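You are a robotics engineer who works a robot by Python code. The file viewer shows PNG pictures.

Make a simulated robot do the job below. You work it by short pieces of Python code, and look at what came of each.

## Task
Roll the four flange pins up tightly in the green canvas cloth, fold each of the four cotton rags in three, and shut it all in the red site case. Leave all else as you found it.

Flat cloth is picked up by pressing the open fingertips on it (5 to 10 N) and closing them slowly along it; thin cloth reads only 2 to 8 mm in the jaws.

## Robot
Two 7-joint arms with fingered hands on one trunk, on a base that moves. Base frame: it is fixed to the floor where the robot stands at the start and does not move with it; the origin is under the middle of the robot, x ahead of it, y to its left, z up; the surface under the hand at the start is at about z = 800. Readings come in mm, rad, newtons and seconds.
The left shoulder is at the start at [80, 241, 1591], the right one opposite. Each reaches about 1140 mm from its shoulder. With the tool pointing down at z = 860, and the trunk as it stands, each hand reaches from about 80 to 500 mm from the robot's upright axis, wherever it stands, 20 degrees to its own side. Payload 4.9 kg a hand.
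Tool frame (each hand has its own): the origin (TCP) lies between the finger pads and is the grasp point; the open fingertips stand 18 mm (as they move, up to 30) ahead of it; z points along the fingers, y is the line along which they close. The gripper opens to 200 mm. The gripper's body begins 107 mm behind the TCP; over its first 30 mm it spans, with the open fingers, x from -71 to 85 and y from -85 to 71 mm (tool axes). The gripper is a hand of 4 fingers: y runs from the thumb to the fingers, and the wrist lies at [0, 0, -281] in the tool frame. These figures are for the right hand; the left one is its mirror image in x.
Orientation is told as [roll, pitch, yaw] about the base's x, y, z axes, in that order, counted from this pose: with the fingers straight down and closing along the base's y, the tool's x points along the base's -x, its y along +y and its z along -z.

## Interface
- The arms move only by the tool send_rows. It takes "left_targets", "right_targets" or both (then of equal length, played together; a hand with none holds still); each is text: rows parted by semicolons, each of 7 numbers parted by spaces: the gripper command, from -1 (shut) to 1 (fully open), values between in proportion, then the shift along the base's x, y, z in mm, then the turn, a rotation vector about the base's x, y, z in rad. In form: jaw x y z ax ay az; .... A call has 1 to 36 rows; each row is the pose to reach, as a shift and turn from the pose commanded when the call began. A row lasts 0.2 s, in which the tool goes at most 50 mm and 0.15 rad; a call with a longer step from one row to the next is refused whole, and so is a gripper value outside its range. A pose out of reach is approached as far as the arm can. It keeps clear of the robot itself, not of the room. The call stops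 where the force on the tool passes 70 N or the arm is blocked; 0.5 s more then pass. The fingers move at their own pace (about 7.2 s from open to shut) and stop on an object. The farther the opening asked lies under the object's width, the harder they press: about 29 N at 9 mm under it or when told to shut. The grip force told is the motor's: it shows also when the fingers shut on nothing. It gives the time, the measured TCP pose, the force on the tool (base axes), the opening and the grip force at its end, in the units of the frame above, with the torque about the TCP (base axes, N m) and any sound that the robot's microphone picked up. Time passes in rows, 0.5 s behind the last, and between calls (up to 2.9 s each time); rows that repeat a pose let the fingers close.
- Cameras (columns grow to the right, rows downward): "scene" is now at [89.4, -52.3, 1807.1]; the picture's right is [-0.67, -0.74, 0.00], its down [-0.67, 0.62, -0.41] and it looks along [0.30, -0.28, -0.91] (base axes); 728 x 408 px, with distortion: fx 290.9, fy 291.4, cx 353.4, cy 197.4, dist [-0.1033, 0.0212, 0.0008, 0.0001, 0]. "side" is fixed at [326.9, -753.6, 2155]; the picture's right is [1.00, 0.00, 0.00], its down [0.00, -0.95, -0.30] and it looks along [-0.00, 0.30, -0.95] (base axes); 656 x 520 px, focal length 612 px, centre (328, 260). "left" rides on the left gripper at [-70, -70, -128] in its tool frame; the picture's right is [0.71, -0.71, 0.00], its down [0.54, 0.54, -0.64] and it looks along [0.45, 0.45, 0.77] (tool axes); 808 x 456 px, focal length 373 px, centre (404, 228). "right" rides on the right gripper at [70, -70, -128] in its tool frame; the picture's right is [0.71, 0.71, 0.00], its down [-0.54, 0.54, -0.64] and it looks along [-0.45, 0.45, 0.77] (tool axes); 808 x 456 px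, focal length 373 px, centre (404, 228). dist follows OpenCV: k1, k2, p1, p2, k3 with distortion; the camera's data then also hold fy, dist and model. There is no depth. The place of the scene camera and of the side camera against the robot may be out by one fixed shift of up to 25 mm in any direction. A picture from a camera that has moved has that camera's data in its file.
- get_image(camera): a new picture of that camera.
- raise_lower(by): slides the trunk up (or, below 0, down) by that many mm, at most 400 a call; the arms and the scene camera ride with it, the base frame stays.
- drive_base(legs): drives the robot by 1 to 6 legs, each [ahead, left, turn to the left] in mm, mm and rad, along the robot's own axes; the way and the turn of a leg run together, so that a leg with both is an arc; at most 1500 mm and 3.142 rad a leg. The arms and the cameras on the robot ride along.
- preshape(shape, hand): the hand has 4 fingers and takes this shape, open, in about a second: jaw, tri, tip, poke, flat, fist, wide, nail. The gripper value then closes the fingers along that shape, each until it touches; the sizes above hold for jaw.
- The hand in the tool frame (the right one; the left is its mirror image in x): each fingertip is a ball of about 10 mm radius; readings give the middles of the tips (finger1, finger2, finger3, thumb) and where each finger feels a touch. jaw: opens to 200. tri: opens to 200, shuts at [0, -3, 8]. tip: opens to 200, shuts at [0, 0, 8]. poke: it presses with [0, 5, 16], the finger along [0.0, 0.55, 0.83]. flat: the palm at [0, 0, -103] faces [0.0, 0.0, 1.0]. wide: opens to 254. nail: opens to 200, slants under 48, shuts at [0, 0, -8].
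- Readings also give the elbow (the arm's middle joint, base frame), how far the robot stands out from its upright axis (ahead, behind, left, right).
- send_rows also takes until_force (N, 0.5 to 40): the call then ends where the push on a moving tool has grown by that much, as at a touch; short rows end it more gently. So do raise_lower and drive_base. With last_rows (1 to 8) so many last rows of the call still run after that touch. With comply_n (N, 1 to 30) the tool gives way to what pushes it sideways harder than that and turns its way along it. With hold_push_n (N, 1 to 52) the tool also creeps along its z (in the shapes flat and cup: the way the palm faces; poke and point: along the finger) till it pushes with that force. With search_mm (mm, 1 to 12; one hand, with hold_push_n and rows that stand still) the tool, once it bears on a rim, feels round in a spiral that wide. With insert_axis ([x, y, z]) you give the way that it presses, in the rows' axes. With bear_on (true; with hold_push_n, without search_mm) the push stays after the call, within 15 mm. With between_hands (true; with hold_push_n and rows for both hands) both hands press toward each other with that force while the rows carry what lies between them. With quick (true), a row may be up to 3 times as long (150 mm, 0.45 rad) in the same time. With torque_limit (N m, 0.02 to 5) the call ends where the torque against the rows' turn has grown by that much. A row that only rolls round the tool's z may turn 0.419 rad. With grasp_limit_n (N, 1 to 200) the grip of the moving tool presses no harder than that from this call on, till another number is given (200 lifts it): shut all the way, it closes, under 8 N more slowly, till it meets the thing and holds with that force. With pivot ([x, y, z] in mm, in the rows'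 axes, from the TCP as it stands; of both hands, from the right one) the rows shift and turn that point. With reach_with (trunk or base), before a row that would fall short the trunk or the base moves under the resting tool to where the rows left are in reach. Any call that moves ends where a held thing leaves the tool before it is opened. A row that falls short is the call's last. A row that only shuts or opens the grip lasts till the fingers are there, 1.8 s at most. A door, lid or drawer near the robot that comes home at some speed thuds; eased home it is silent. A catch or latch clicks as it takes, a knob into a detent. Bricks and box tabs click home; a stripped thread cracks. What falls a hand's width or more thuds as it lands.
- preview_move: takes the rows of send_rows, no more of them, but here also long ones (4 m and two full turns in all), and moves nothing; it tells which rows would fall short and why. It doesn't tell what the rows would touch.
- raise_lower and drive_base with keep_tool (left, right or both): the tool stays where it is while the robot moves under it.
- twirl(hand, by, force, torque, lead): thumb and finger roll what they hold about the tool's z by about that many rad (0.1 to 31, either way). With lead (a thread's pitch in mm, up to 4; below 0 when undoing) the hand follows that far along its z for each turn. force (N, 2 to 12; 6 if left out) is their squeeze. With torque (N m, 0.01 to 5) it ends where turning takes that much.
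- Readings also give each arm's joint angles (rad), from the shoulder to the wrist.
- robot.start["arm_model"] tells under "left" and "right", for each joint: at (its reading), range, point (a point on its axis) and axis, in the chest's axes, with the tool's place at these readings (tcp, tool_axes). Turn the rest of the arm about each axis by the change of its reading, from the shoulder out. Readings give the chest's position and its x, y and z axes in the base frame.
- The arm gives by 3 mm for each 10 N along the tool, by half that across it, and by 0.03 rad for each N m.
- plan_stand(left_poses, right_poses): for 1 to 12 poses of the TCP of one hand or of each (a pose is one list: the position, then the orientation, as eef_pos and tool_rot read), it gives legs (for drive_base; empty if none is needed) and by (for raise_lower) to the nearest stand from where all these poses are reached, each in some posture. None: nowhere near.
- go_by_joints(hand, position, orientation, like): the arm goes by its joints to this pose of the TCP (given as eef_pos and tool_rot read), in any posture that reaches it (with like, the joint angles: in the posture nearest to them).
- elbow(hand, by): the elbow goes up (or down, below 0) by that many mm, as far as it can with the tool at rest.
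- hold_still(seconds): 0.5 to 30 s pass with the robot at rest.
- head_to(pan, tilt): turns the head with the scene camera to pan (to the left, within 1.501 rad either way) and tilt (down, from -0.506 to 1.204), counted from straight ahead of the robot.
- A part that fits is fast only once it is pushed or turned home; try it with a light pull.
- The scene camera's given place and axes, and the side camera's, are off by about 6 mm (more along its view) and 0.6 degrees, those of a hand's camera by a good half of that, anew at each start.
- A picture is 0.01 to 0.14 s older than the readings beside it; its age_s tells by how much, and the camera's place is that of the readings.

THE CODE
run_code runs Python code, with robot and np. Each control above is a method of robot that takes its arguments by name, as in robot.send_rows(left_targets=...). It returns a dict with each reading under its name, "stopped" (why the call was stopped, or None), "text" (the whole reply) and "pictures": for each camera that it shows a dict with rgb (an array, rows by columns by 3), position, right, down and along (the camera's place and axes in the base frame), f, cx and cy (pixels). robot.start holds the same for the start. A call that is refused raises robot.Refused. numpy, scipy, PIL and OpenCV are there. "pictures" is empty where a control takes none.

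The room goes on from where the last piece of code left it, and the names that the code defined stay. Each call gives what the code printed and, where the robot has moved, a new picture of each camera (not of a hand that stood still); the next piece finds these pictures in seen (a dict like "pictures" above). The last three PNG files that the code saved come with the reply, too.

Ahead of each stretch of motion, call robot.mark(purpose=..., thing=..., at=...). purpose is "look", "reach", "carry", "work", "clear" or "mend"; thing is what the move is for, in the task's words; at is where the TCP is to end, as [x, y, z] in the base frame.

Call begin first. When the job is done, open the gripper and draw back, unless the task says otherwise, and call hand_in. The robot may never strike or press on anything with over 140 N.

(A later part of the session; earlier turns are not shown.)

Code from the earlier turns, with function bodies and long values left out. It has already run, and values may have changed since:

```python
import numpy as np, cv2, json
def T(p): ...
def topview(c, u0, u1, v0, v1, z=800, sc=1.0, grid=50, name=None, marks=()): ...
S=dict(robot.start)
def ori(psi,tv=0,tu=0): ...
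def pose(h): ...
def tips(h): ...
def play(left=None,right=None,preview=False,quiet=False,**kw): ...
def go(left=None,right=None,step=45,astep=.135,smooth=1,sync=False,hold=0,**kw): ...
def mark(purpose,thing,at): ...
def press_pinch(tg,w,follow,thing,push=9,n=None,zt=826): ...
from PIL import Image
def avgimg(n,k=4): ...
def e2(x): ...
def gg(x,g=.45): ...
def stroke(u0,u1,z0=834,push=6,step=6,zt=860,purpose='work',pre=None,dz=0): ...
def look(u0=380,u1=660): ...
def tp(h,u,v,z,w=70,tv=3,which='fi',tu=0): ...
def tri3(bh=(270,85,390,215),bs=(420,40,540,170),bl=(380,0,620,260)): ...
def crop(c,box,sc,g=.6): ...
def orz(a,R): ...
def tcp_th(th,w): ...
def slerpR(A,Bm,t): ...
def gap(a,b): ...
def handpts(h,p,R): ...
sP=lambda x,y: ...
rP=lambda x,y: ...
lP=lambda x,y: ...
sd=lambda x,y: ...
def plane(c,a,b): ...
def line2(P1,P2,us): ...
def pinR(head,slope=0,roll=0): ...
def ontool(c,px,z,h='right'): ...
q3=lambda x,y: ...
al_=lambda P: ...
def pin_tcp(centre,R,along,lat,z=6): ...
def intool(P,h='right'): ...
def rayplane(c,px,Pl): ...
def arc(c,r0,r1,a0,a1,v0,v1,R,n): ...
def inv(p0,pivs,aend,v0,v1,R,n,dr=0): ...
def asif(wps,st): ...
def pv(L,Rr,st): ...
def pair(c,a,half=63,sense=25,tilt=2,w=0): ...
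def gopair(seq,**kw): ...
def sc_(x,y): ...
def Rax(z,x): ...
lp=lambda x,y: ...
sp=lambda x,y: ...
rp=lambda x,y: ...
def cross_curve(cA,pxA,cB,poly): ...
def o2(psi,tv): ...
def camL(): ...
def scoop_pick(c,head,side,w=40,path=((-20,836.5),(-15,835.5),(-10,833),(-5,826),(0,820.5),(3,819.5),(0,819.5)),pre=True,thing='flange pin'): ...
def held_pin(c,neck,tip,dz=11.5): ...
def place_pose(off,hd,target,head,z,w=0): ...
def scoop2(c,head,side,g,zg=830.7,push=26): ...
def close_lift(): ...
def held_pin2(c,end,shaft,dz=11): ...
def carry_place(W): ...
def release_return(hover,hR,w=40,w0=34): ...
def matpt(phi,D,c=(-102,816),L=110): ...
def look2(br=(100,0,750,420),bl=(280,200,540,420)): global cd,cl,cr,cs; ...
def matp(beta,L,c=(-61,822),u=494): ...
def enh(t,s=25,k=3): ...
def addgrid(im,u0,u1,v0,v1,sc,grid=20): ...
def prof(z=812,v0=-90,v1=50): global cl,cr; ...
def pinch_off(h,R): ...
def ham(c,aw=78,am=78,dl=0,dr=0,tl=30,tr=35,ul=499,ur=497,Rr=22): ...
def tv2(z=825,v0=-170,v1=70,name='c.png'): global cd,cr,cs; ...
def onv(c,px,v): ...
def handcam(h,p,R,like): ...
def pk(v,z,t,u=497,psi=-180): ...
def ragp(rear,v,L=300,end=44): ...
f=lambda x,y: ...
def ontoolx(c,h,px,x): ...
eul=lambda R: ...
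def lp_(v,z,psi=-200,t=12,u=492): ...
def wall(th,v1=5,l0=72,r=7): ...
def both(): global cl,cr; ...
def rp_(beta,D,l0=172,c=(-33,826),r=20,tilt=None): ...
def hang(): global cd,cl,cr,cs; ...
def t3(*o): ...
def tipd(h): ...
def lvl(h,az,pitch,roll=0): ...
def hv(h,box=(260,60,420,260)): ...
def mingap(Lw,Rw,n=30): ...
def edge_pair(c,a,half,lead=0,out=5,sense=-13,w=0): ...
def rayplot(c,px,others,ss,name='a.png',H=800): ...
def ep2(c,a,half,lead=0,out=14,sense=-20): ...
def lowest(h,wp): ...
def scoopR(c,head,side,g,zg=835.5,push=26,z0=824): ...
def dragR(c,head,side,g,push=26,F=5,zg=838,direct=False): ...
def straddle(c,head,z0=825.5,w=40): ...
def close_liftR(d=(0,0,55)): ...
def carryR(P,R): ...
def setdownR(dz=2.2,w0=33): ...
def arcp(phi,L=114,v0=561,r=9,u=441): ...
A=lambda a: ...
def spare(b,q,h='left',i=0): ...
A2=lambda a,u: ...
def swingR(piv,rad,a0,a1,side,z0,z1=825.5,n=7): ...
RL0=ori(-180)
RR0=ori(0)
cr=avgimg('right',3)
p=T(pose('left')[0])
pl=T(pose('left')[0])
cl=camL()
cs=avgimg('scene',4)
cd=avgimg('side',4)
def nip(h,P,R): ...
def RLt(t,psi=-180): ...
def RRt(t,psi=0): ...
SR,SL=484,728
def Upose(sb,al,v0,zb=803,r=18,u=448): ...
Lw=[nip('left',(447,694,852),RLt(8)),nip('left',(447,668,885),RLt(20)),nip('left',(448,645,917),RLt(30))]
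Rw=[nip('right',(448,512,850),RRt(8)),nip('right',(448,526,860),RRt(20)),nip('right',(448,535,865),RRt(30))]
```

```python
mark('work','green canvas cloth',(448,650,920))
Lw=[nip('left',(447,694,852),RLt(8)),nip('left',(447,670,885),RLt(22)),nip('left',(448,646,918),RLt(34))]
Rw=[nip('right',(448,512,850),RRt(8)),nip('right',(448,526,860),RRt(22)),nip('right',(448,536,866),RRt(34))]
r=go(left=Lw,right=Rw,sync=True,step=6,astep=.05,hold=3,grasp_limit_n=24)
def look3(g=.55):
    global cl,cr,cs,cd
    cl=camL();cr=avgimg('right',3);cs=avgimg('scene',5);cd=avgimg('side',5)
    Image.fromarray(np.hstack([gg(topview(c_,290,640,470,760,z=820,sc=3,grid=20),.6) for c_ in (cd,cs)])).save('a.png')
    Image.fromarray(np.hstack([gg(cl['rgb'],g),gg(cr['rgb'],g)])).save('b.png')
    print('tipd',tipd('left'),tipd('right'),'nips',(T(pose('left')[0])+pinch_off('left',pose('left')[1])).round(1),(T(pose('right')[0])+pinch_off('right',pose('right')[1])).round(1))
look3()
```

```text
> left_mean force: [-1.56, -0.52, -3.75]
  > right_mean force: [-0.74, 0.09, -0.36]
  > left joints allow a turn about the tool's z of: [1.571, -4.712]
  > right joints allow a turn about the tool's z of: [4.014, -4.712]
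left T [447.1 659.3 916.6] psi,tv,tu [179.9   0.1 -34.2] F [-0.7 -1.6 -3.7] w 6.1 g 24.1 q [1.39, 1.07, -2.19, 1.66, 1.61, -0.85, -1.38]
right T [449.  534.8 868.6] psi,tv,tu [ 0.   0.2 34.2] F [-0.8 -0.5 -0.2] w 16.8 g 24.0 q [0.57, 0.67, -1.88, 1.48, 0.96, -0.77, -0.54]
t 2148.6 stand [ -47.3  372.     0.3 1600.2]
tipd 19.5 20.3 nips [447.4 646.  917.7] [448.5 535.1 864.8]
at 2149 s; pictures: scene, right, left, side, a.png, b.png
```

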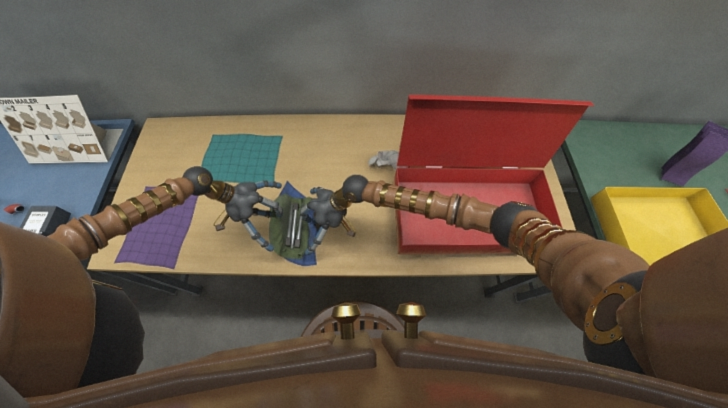

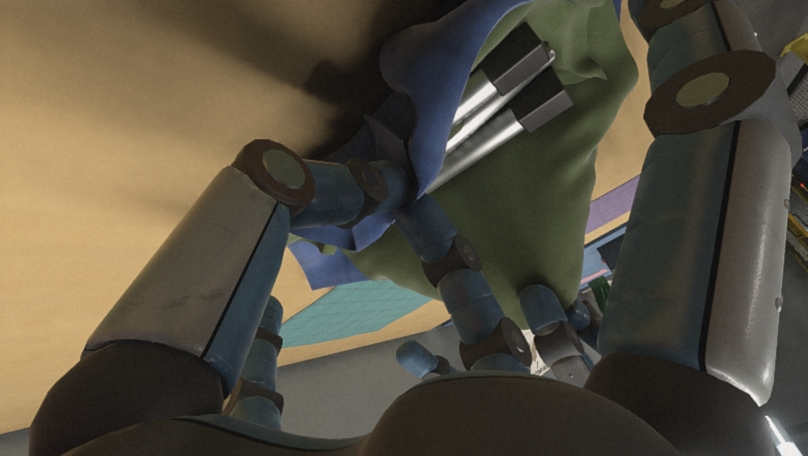

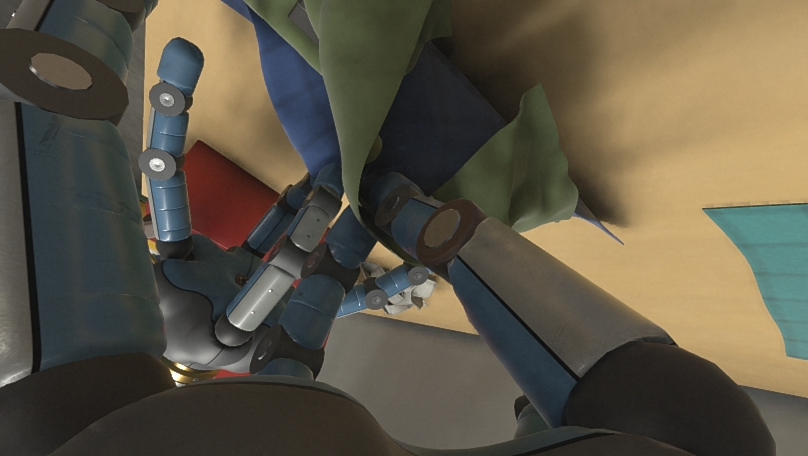

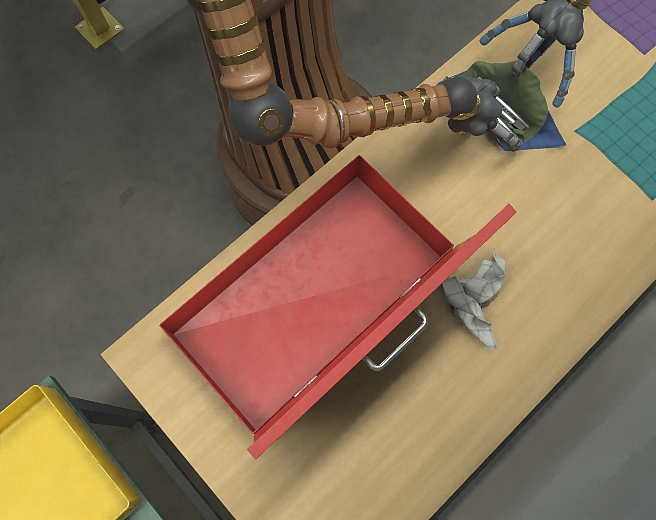

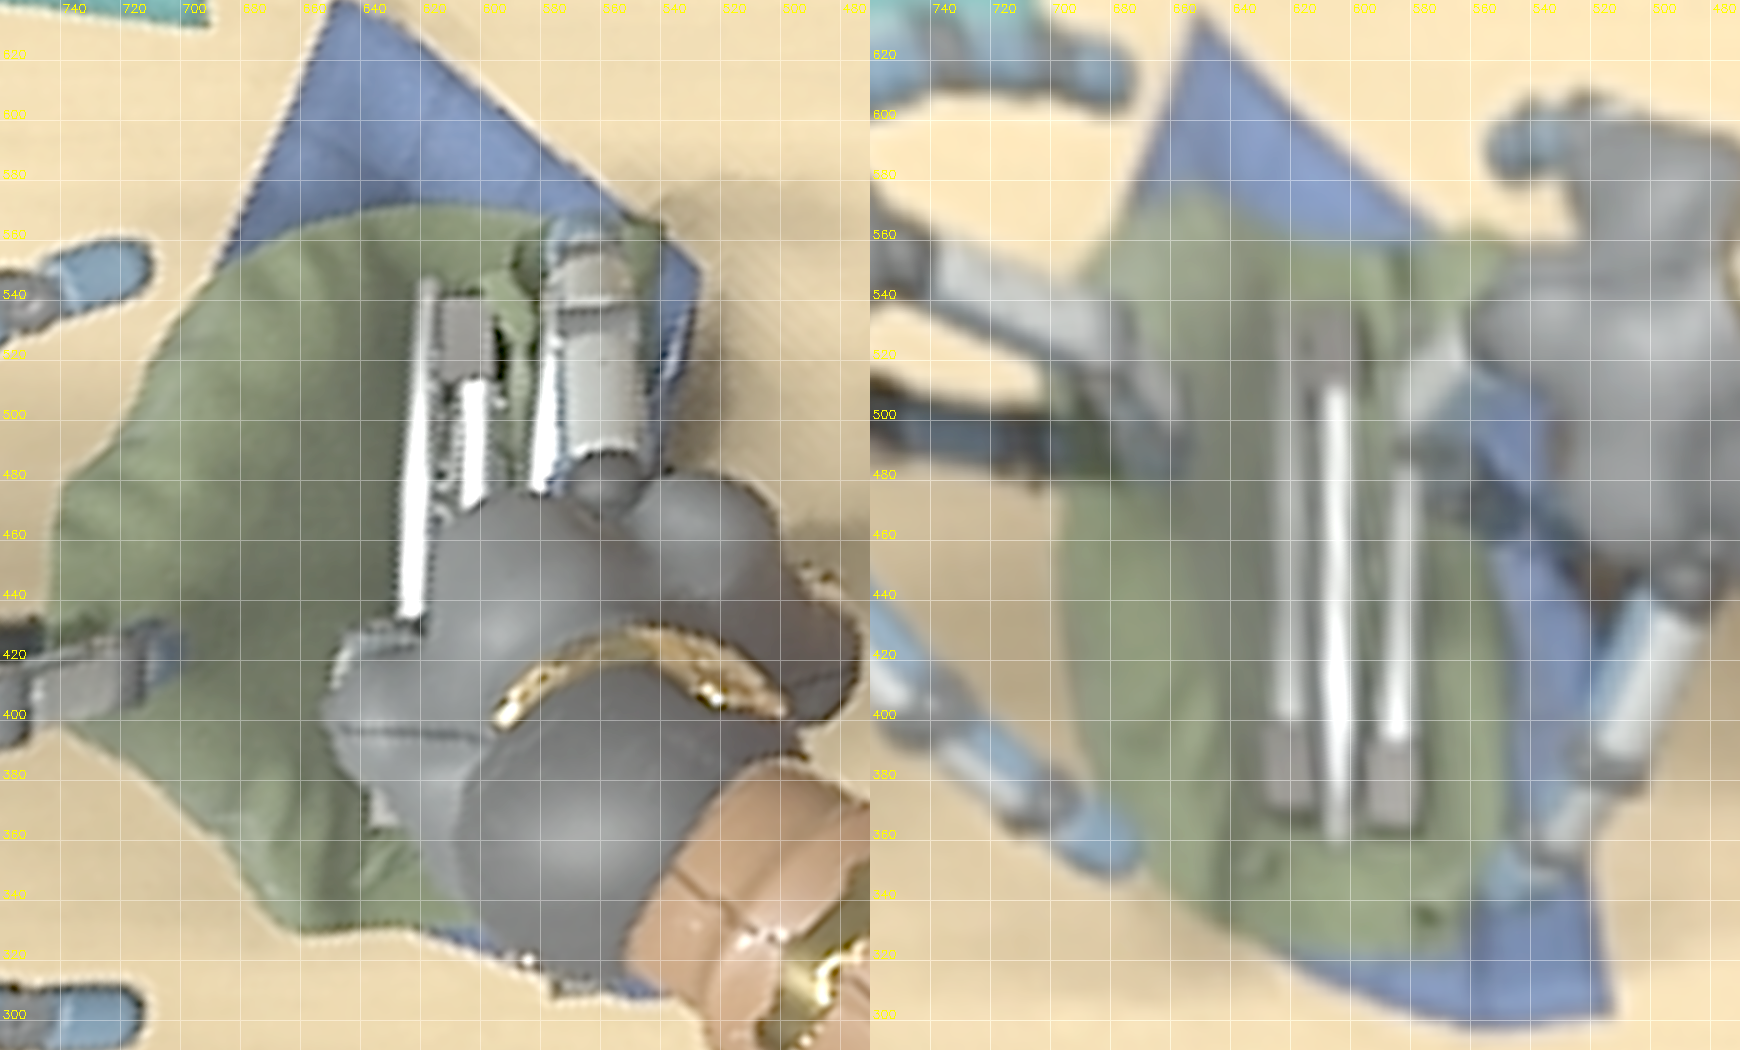

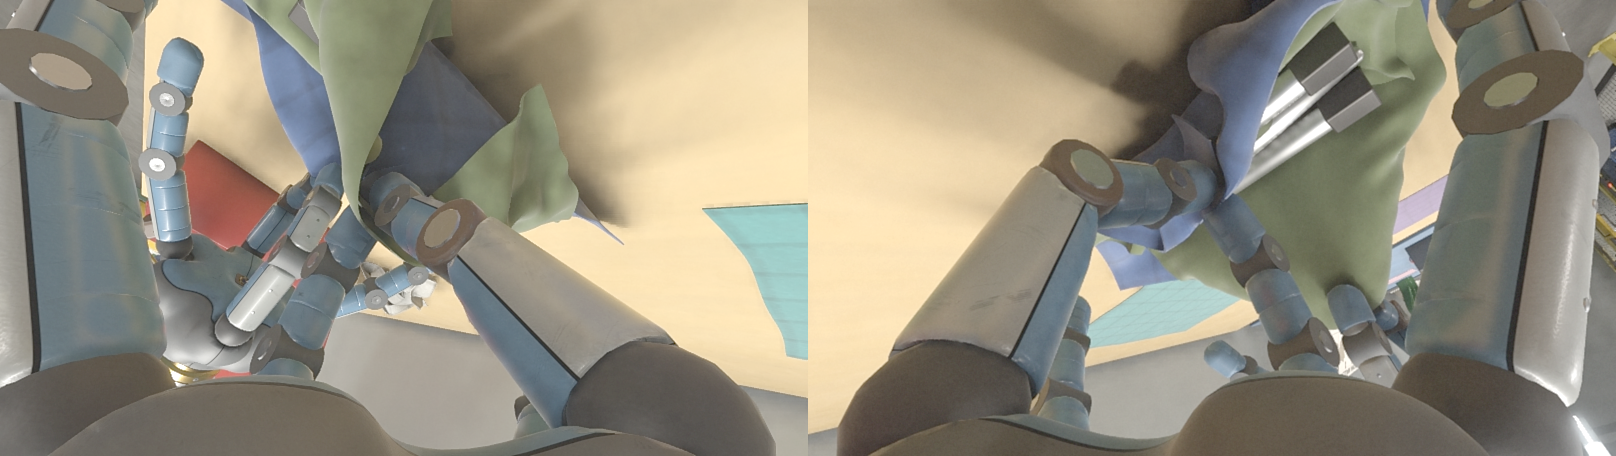

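```python
a,b=Upose(583,15,586,zb=802);mark('work','green canvas cloth',a)
Lw=[nip('left',a,RLt(36))];Rw=[nip('right',b,RRt(36))]
print(a,b,min(mingap(Lw,Rw)))
r=go(left=Lw,right=Rw,sync=True,step=4,astep=.05,hold=3)
look3()
```

```text
[448.  634.8 932.6] [448.  549.1 888.2] (57, 96)
  > left_mean force: [-0.95, 0.02, -5.7]
  > right_mean force: [1.24, -0.79, -2.59]
  > left joints allow a turn about the tool's z of: [1.571, -4.712]
  > right joints allow a turn about the tool's z of: [4.014, -4.887]
left T [448.  648.1 930.6] psi,tv,tu [-180.    -0.   -35.7] F [-0.8 -0.8 -5.5] w 6.1 g 23.8 q [1.4, 1.07, -2.18, 1.69, 1.62, -0.86, -1.37]
right T [448.6 549.  891.7] psi,tv,tu [ 0.   0.2 35.6] F [ 1.4  0.5 -2.6] w 16.6 g 24.7 q [0.57, 0.67, -1.86, 1.52, 0.95, -0.78, -0.51]
t 2151.8 stand [ -47.3  372.     0.3 1600.2]
tipd 19.5 20.3 nips [448.3 634.8 932. ] [448.1 549.4 888. ]
at 2153 s; pictures: scene, right, left, side, a.png, b.png
```

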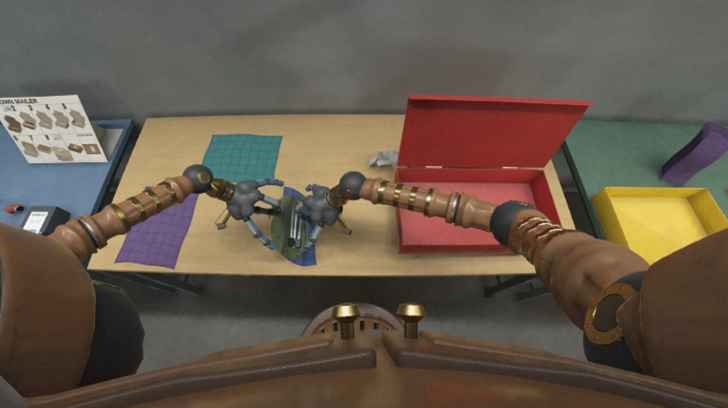

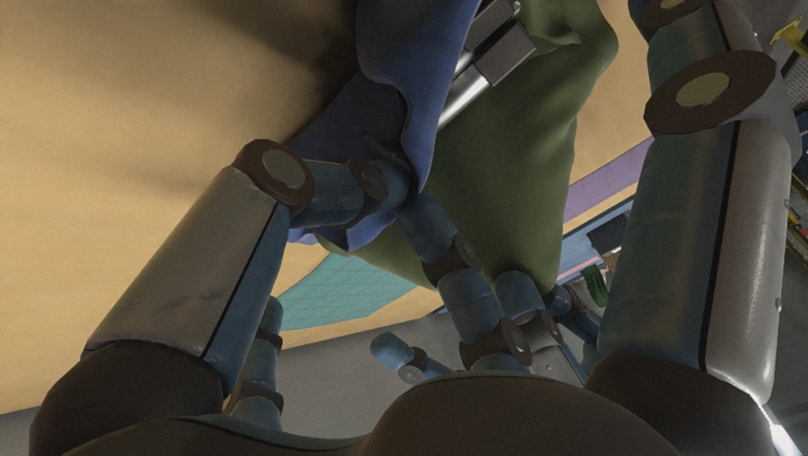

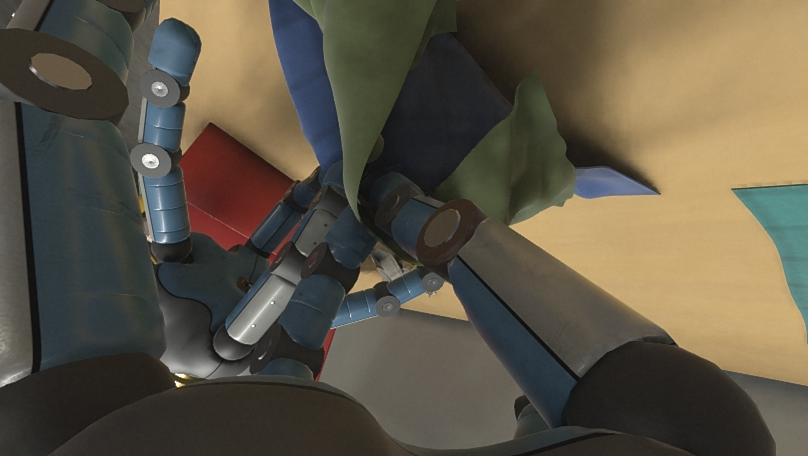

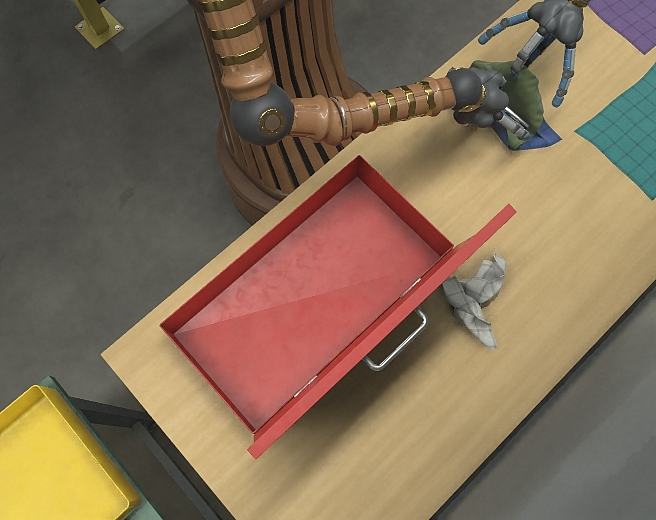

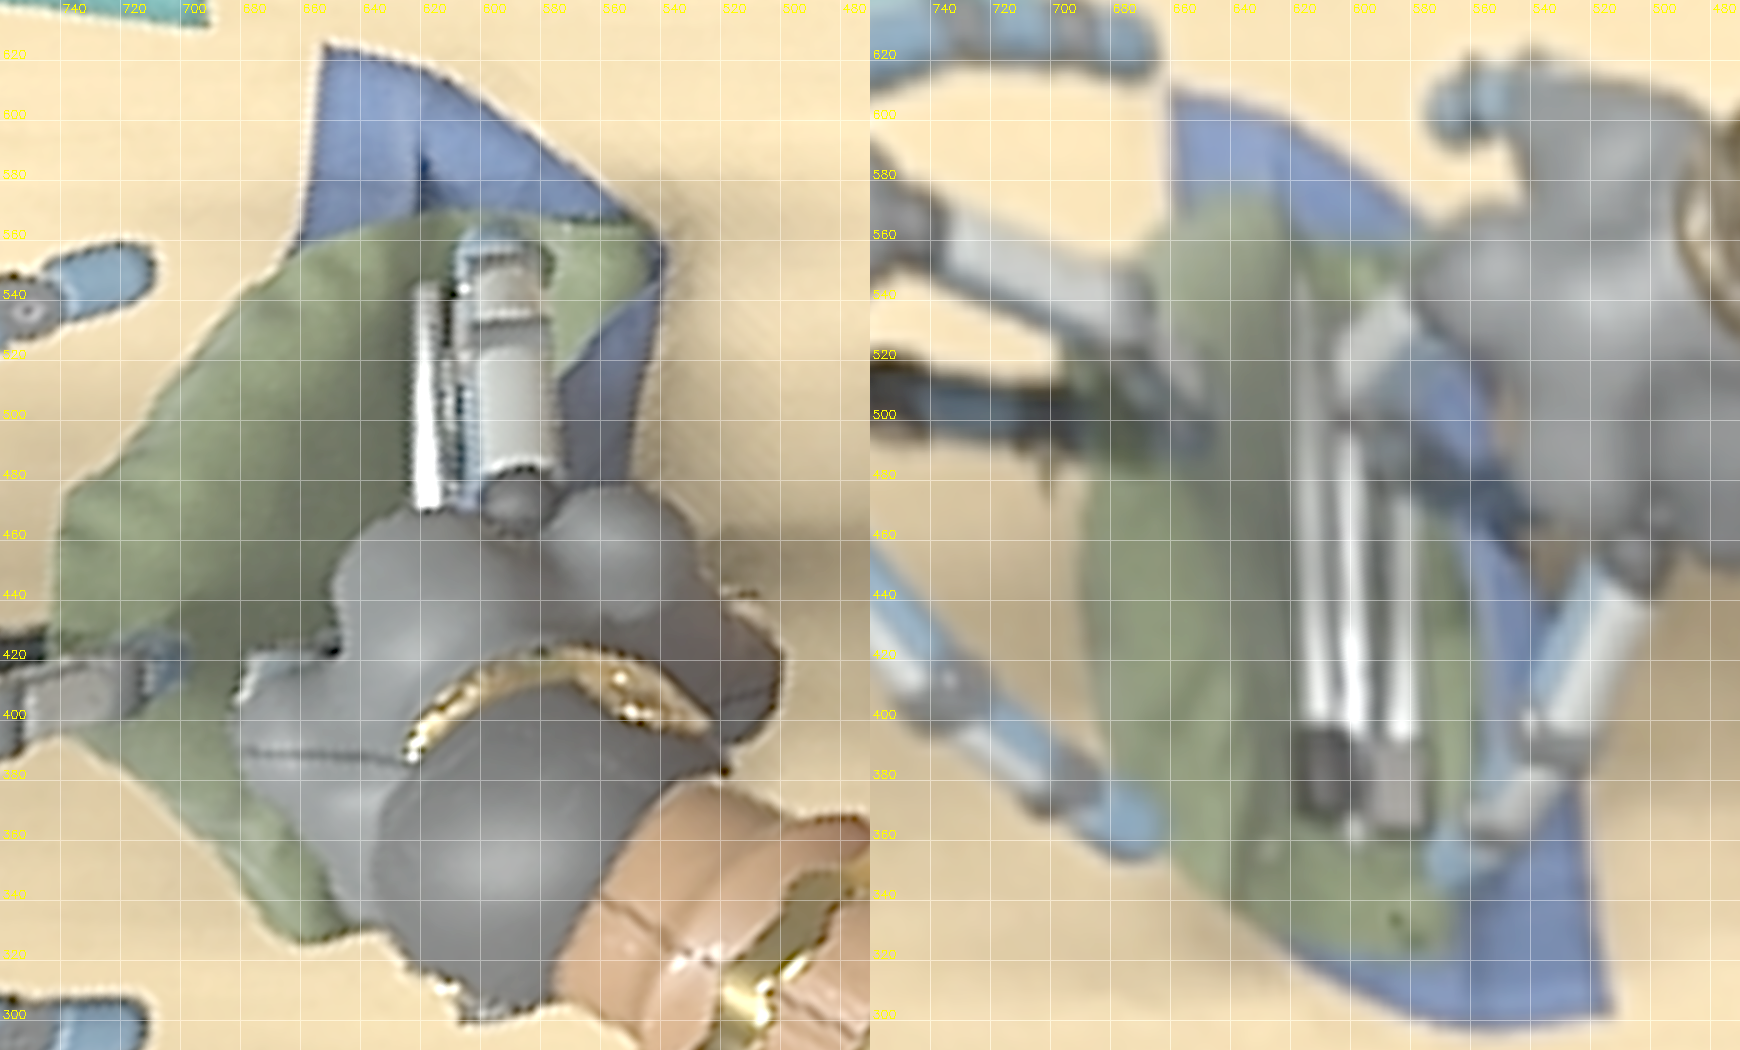

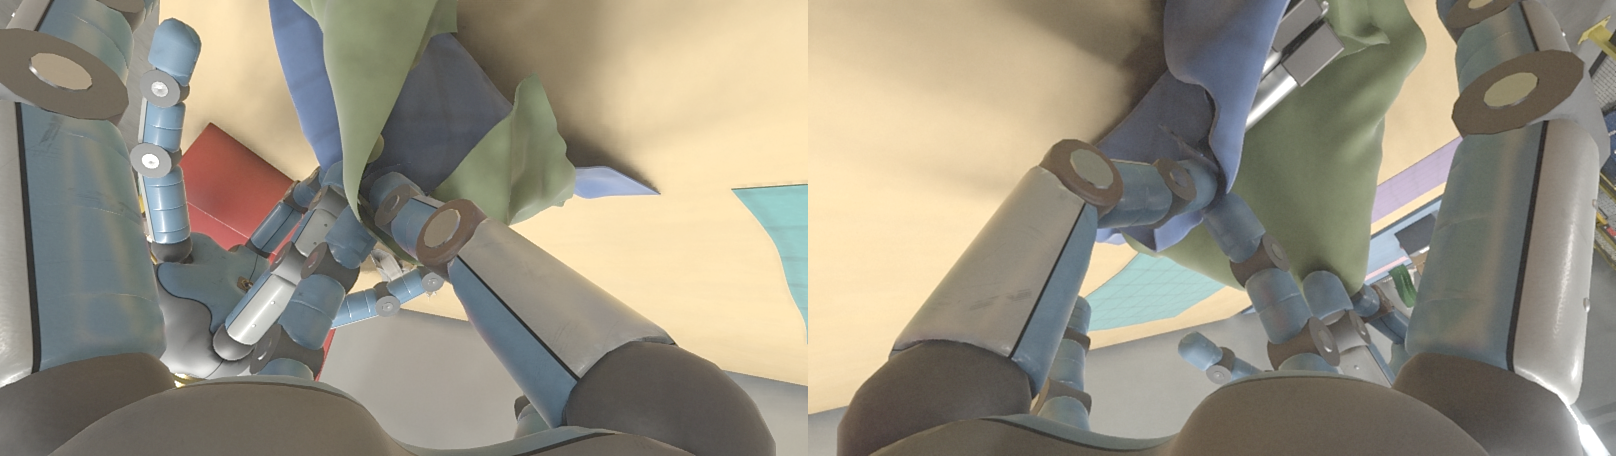

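```python
def belt(sb,v0,zb,al=15,tl=36,tr=36,step=3,**kw):
    a,b=Upose(sb,al,v0,zb=zb);mark('work','green canvas cloth',b)
    Lw=[nip('left',a,RLt(tl))];Rw=[nip('right',b,RRt(tr))]
    g=min(mingap(Lw,Rw));print(a.round(),b.round(),g);assert g[0]>=45
    r=go(left=Lw,right=Rw,sync=True,step=step,astep=.05,hold=3,**kw);look3()
belt(612,593,806)
```

```text
[448. 634. 909.] [448. 549. 920.] (56, 85)
  > left_mean force: [-0.97, 0.47, -2.45]
  > right_mean force: [0.23, 0.12, -3.86]
  > left joints allow a turn about the tool's z of: [1.571, -4.887]
  > right joints allow a turn about the tool's z of: [4.014, -4.712]
left T [447.2 647.9 907.8] psi,tv,tu [180.    0.2 -36.3] F [-1.  -0.3 -2.5] w 6.1 g 23.8 q [1.39, 1.04, -2.18, 1.63, 1.64, -0.85, -1.43]
right T [447.9 548.1 923.5] psi,tv,tu [ 0.2 -0.2 36.3] F [ 0.1  0.6 -4.1] w 16.4 g 24.9 q [0.61, 0.69, -1.87, 1.61, 0.93, -0.83, -0.47]
t 2156.0 stand [ -47.3  372.     0.3 1599.8]
tipd 19.5 18.9 nips [447.5 634.6 909.4] [447.4 548.2 919. ]
at 2157 s; pictures: scene, right, left, side, a.png, b.png
```

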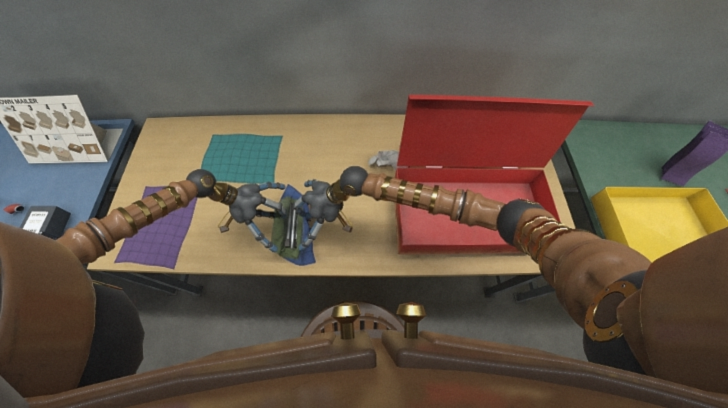

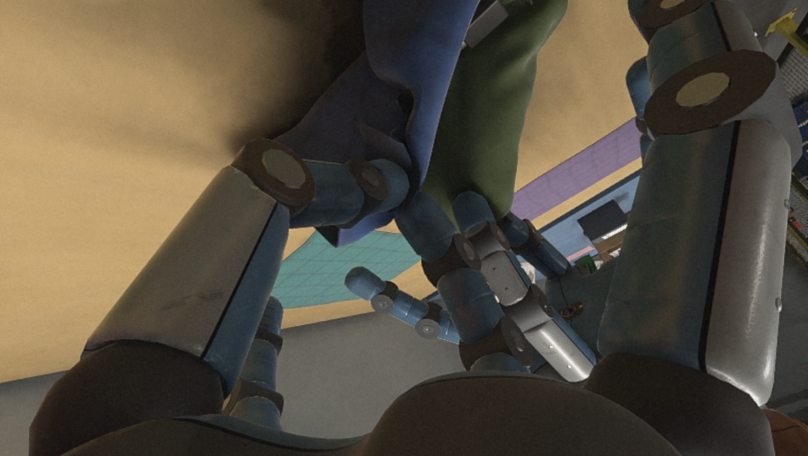

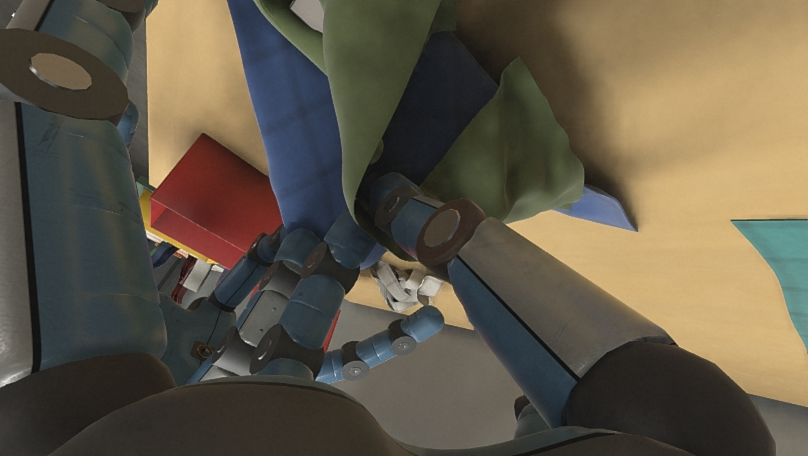

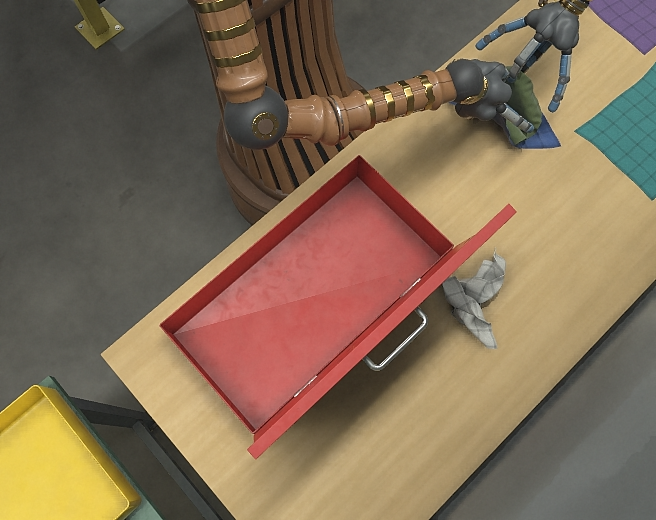

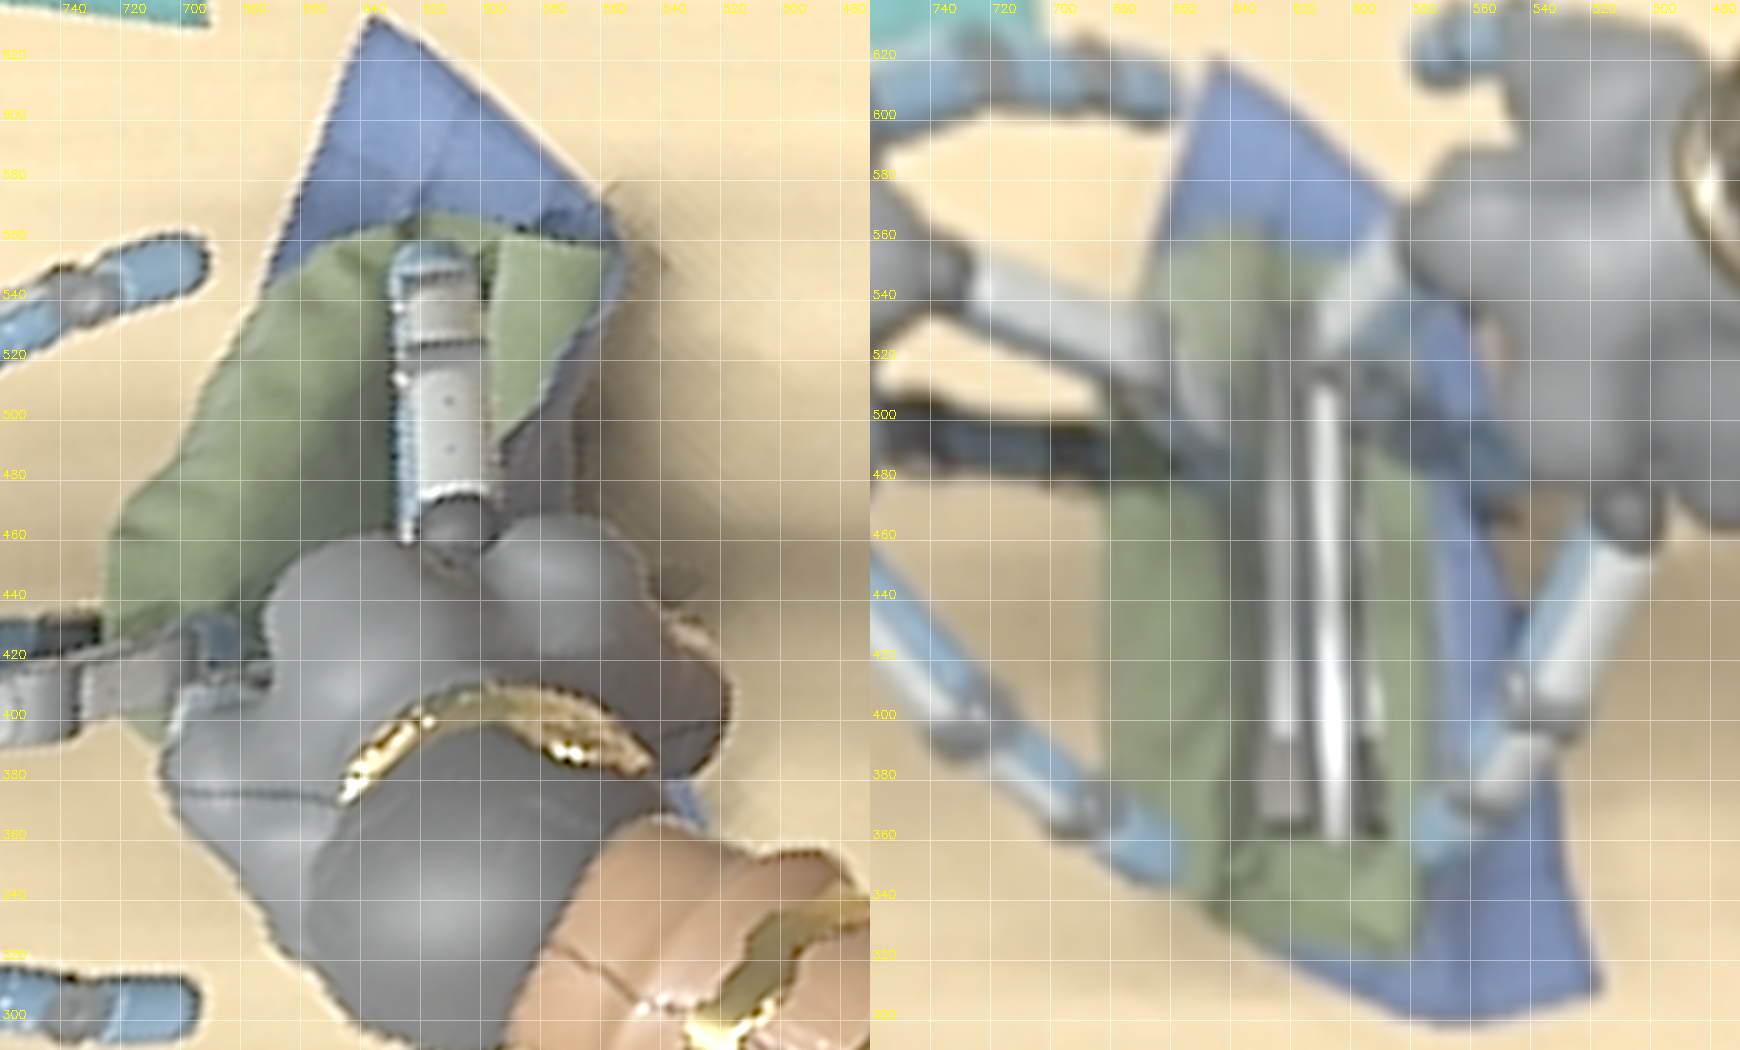

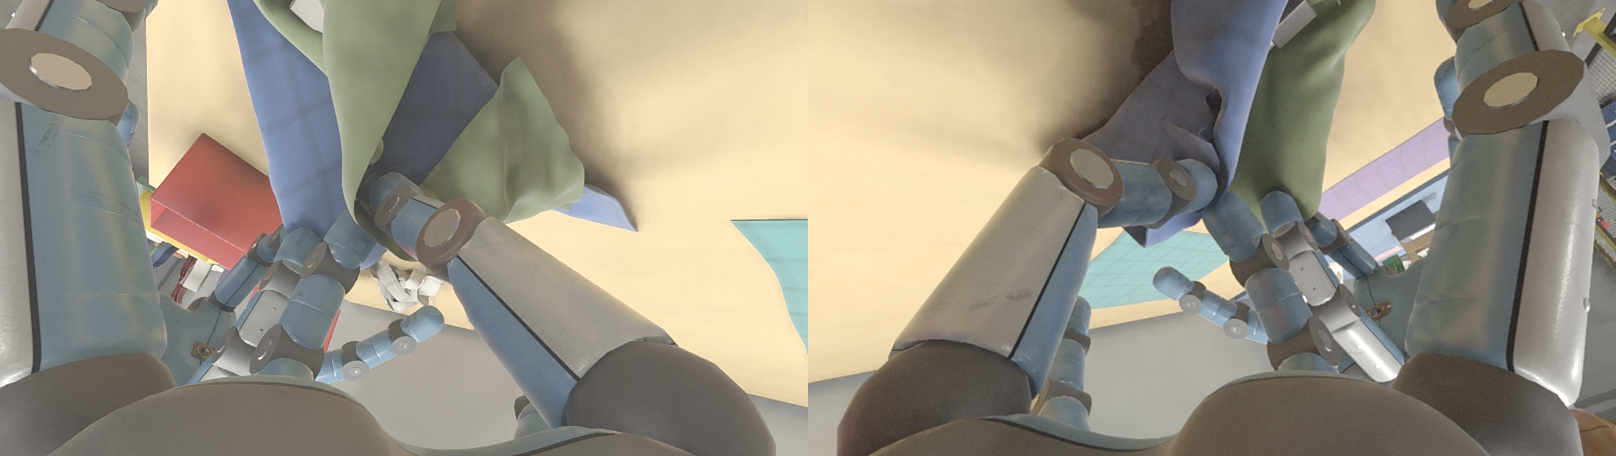

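```python
belt(622,598,816)
```

```text
[448. 637. 909.] [448. 551. 940.] (60, 86)
  > left_mean force: [-0.11, 0.63, -4.08]
  > right_mean force: [0.53, -0.35, -6.41]
  > left joints allow a turn about the tool's z of: [1.571, -4.887]
  > right joints allow a turn about the tool's z of: [3.84, -4.712]
left T [448.4 649.7 906.7] psi,tv,tu [-179.8   -0.5  -35.7] F [-0.5  0.3 -4.1] w 6.1 g 23.9 q [1.39, 1.04, -2.19, 1.63, 1.62, -0.84, -1.41]
right T [448.3 551.2 944.2] psi,tv,tu [-0.1  0.2 36.2] F [ 0.9  0.2 -6.3] w 16.2 g 24.0 q [0.6, 0.71, -1.85, 1.65, 0.93, -0.86, -0.43]
t 2159.9 stand [ -47.3  372.     0.3 1600.9]
tipd 19.5 18.9 nips [448.9 636.4 908.1] [447.9 551.3 939.8]
at 2160 s; pictures: scene, right, side, a.png, b.png
```

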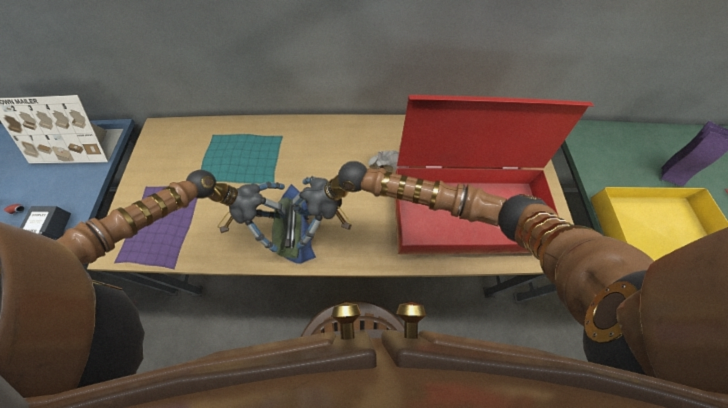

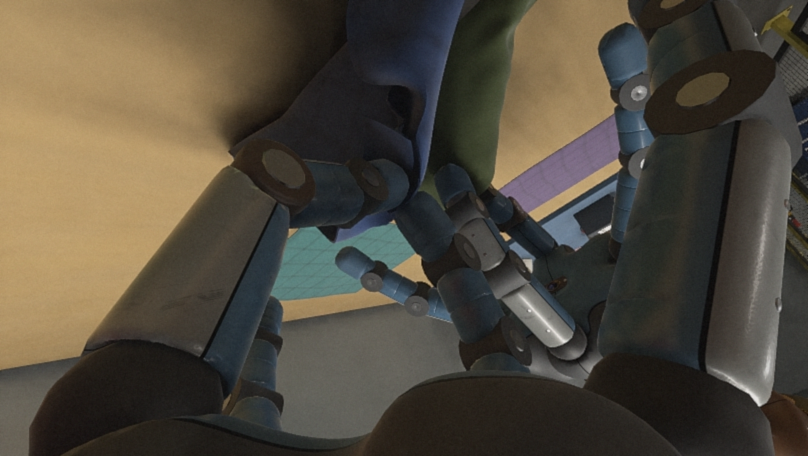

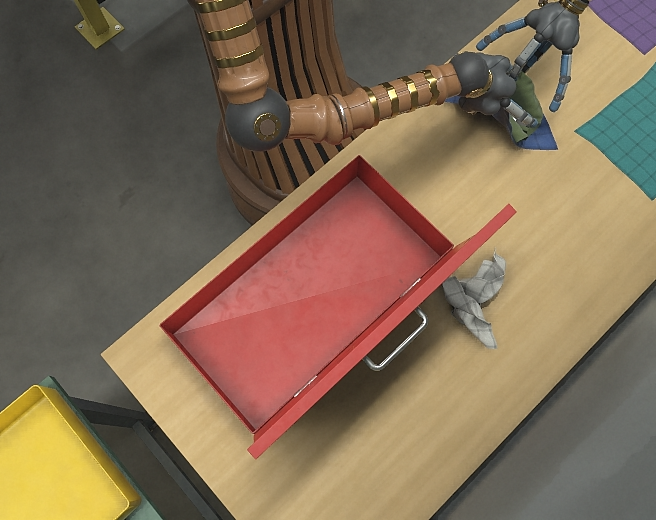

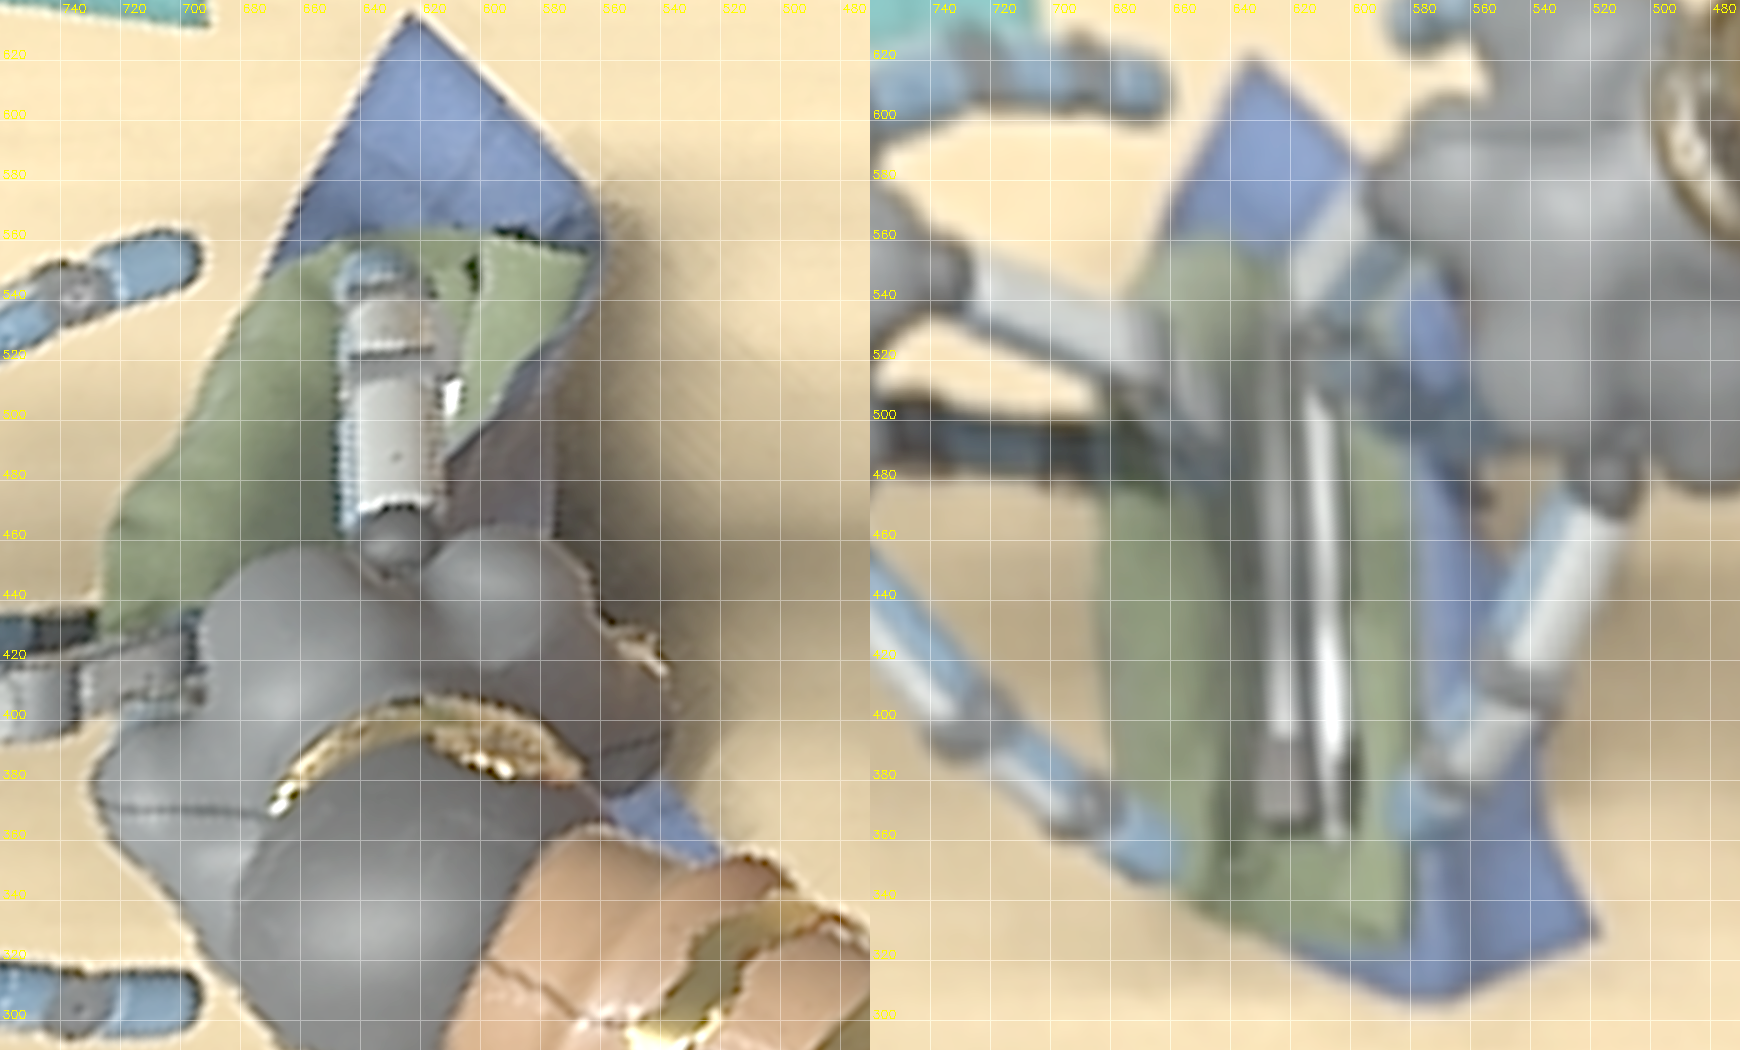

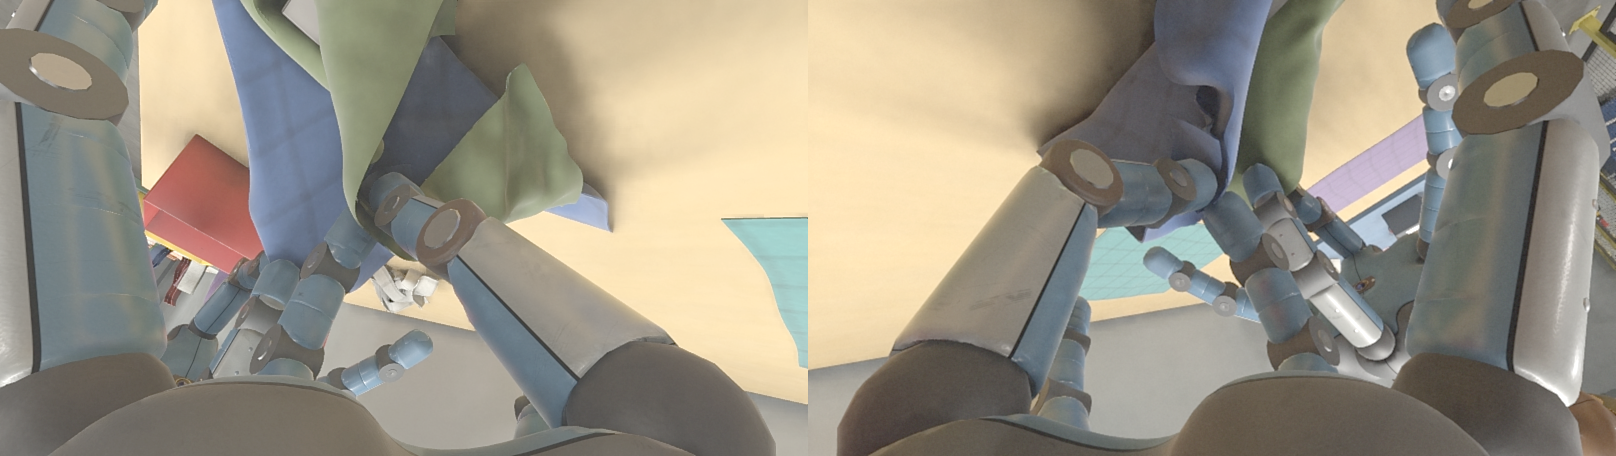

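```python
belt(645,604,815,al=10)
```

```text
[448. 632. 887.] [448. 563. 964.] (55, 101)
  > left_mean force: [-1.04, 1.13, -1.8]
  > right_mean force: [0.9, 0.95, -5.83]
  > left joints allow a turn about the tool's z of: [1.396, -4.887]
  > right joints allow a turn about the tool's z of: [3.84, -4.712]
left T [447.6 645.7 886.5] psi,tv,tu [179.9  -0.  -36.2] F [-1.5  0.  -1.8] w 6.1 g 23.8 q [1.37, 1.01, -2.2, 1.57, 1.65, -0.83, -1.46]
right T [449.2 563.  967.9] psi,tv,tu [ 0.1 -0.1 35.7] F [-0.1  1.5 -5.5] w 16.2 g 24.2 q [0.56, 0.72, -1.82, 1.69, 0.91, -0.91, -0.38]
t 2162.9 stand [ -47.3  372.     0.3 1600.1]
tipd 19.5 18.9 nips [447.9 632.4 888.1] [448.7 563.1 963.4]
at 2163 s; pictures: scene, right, left, side, a.png, b.png
```

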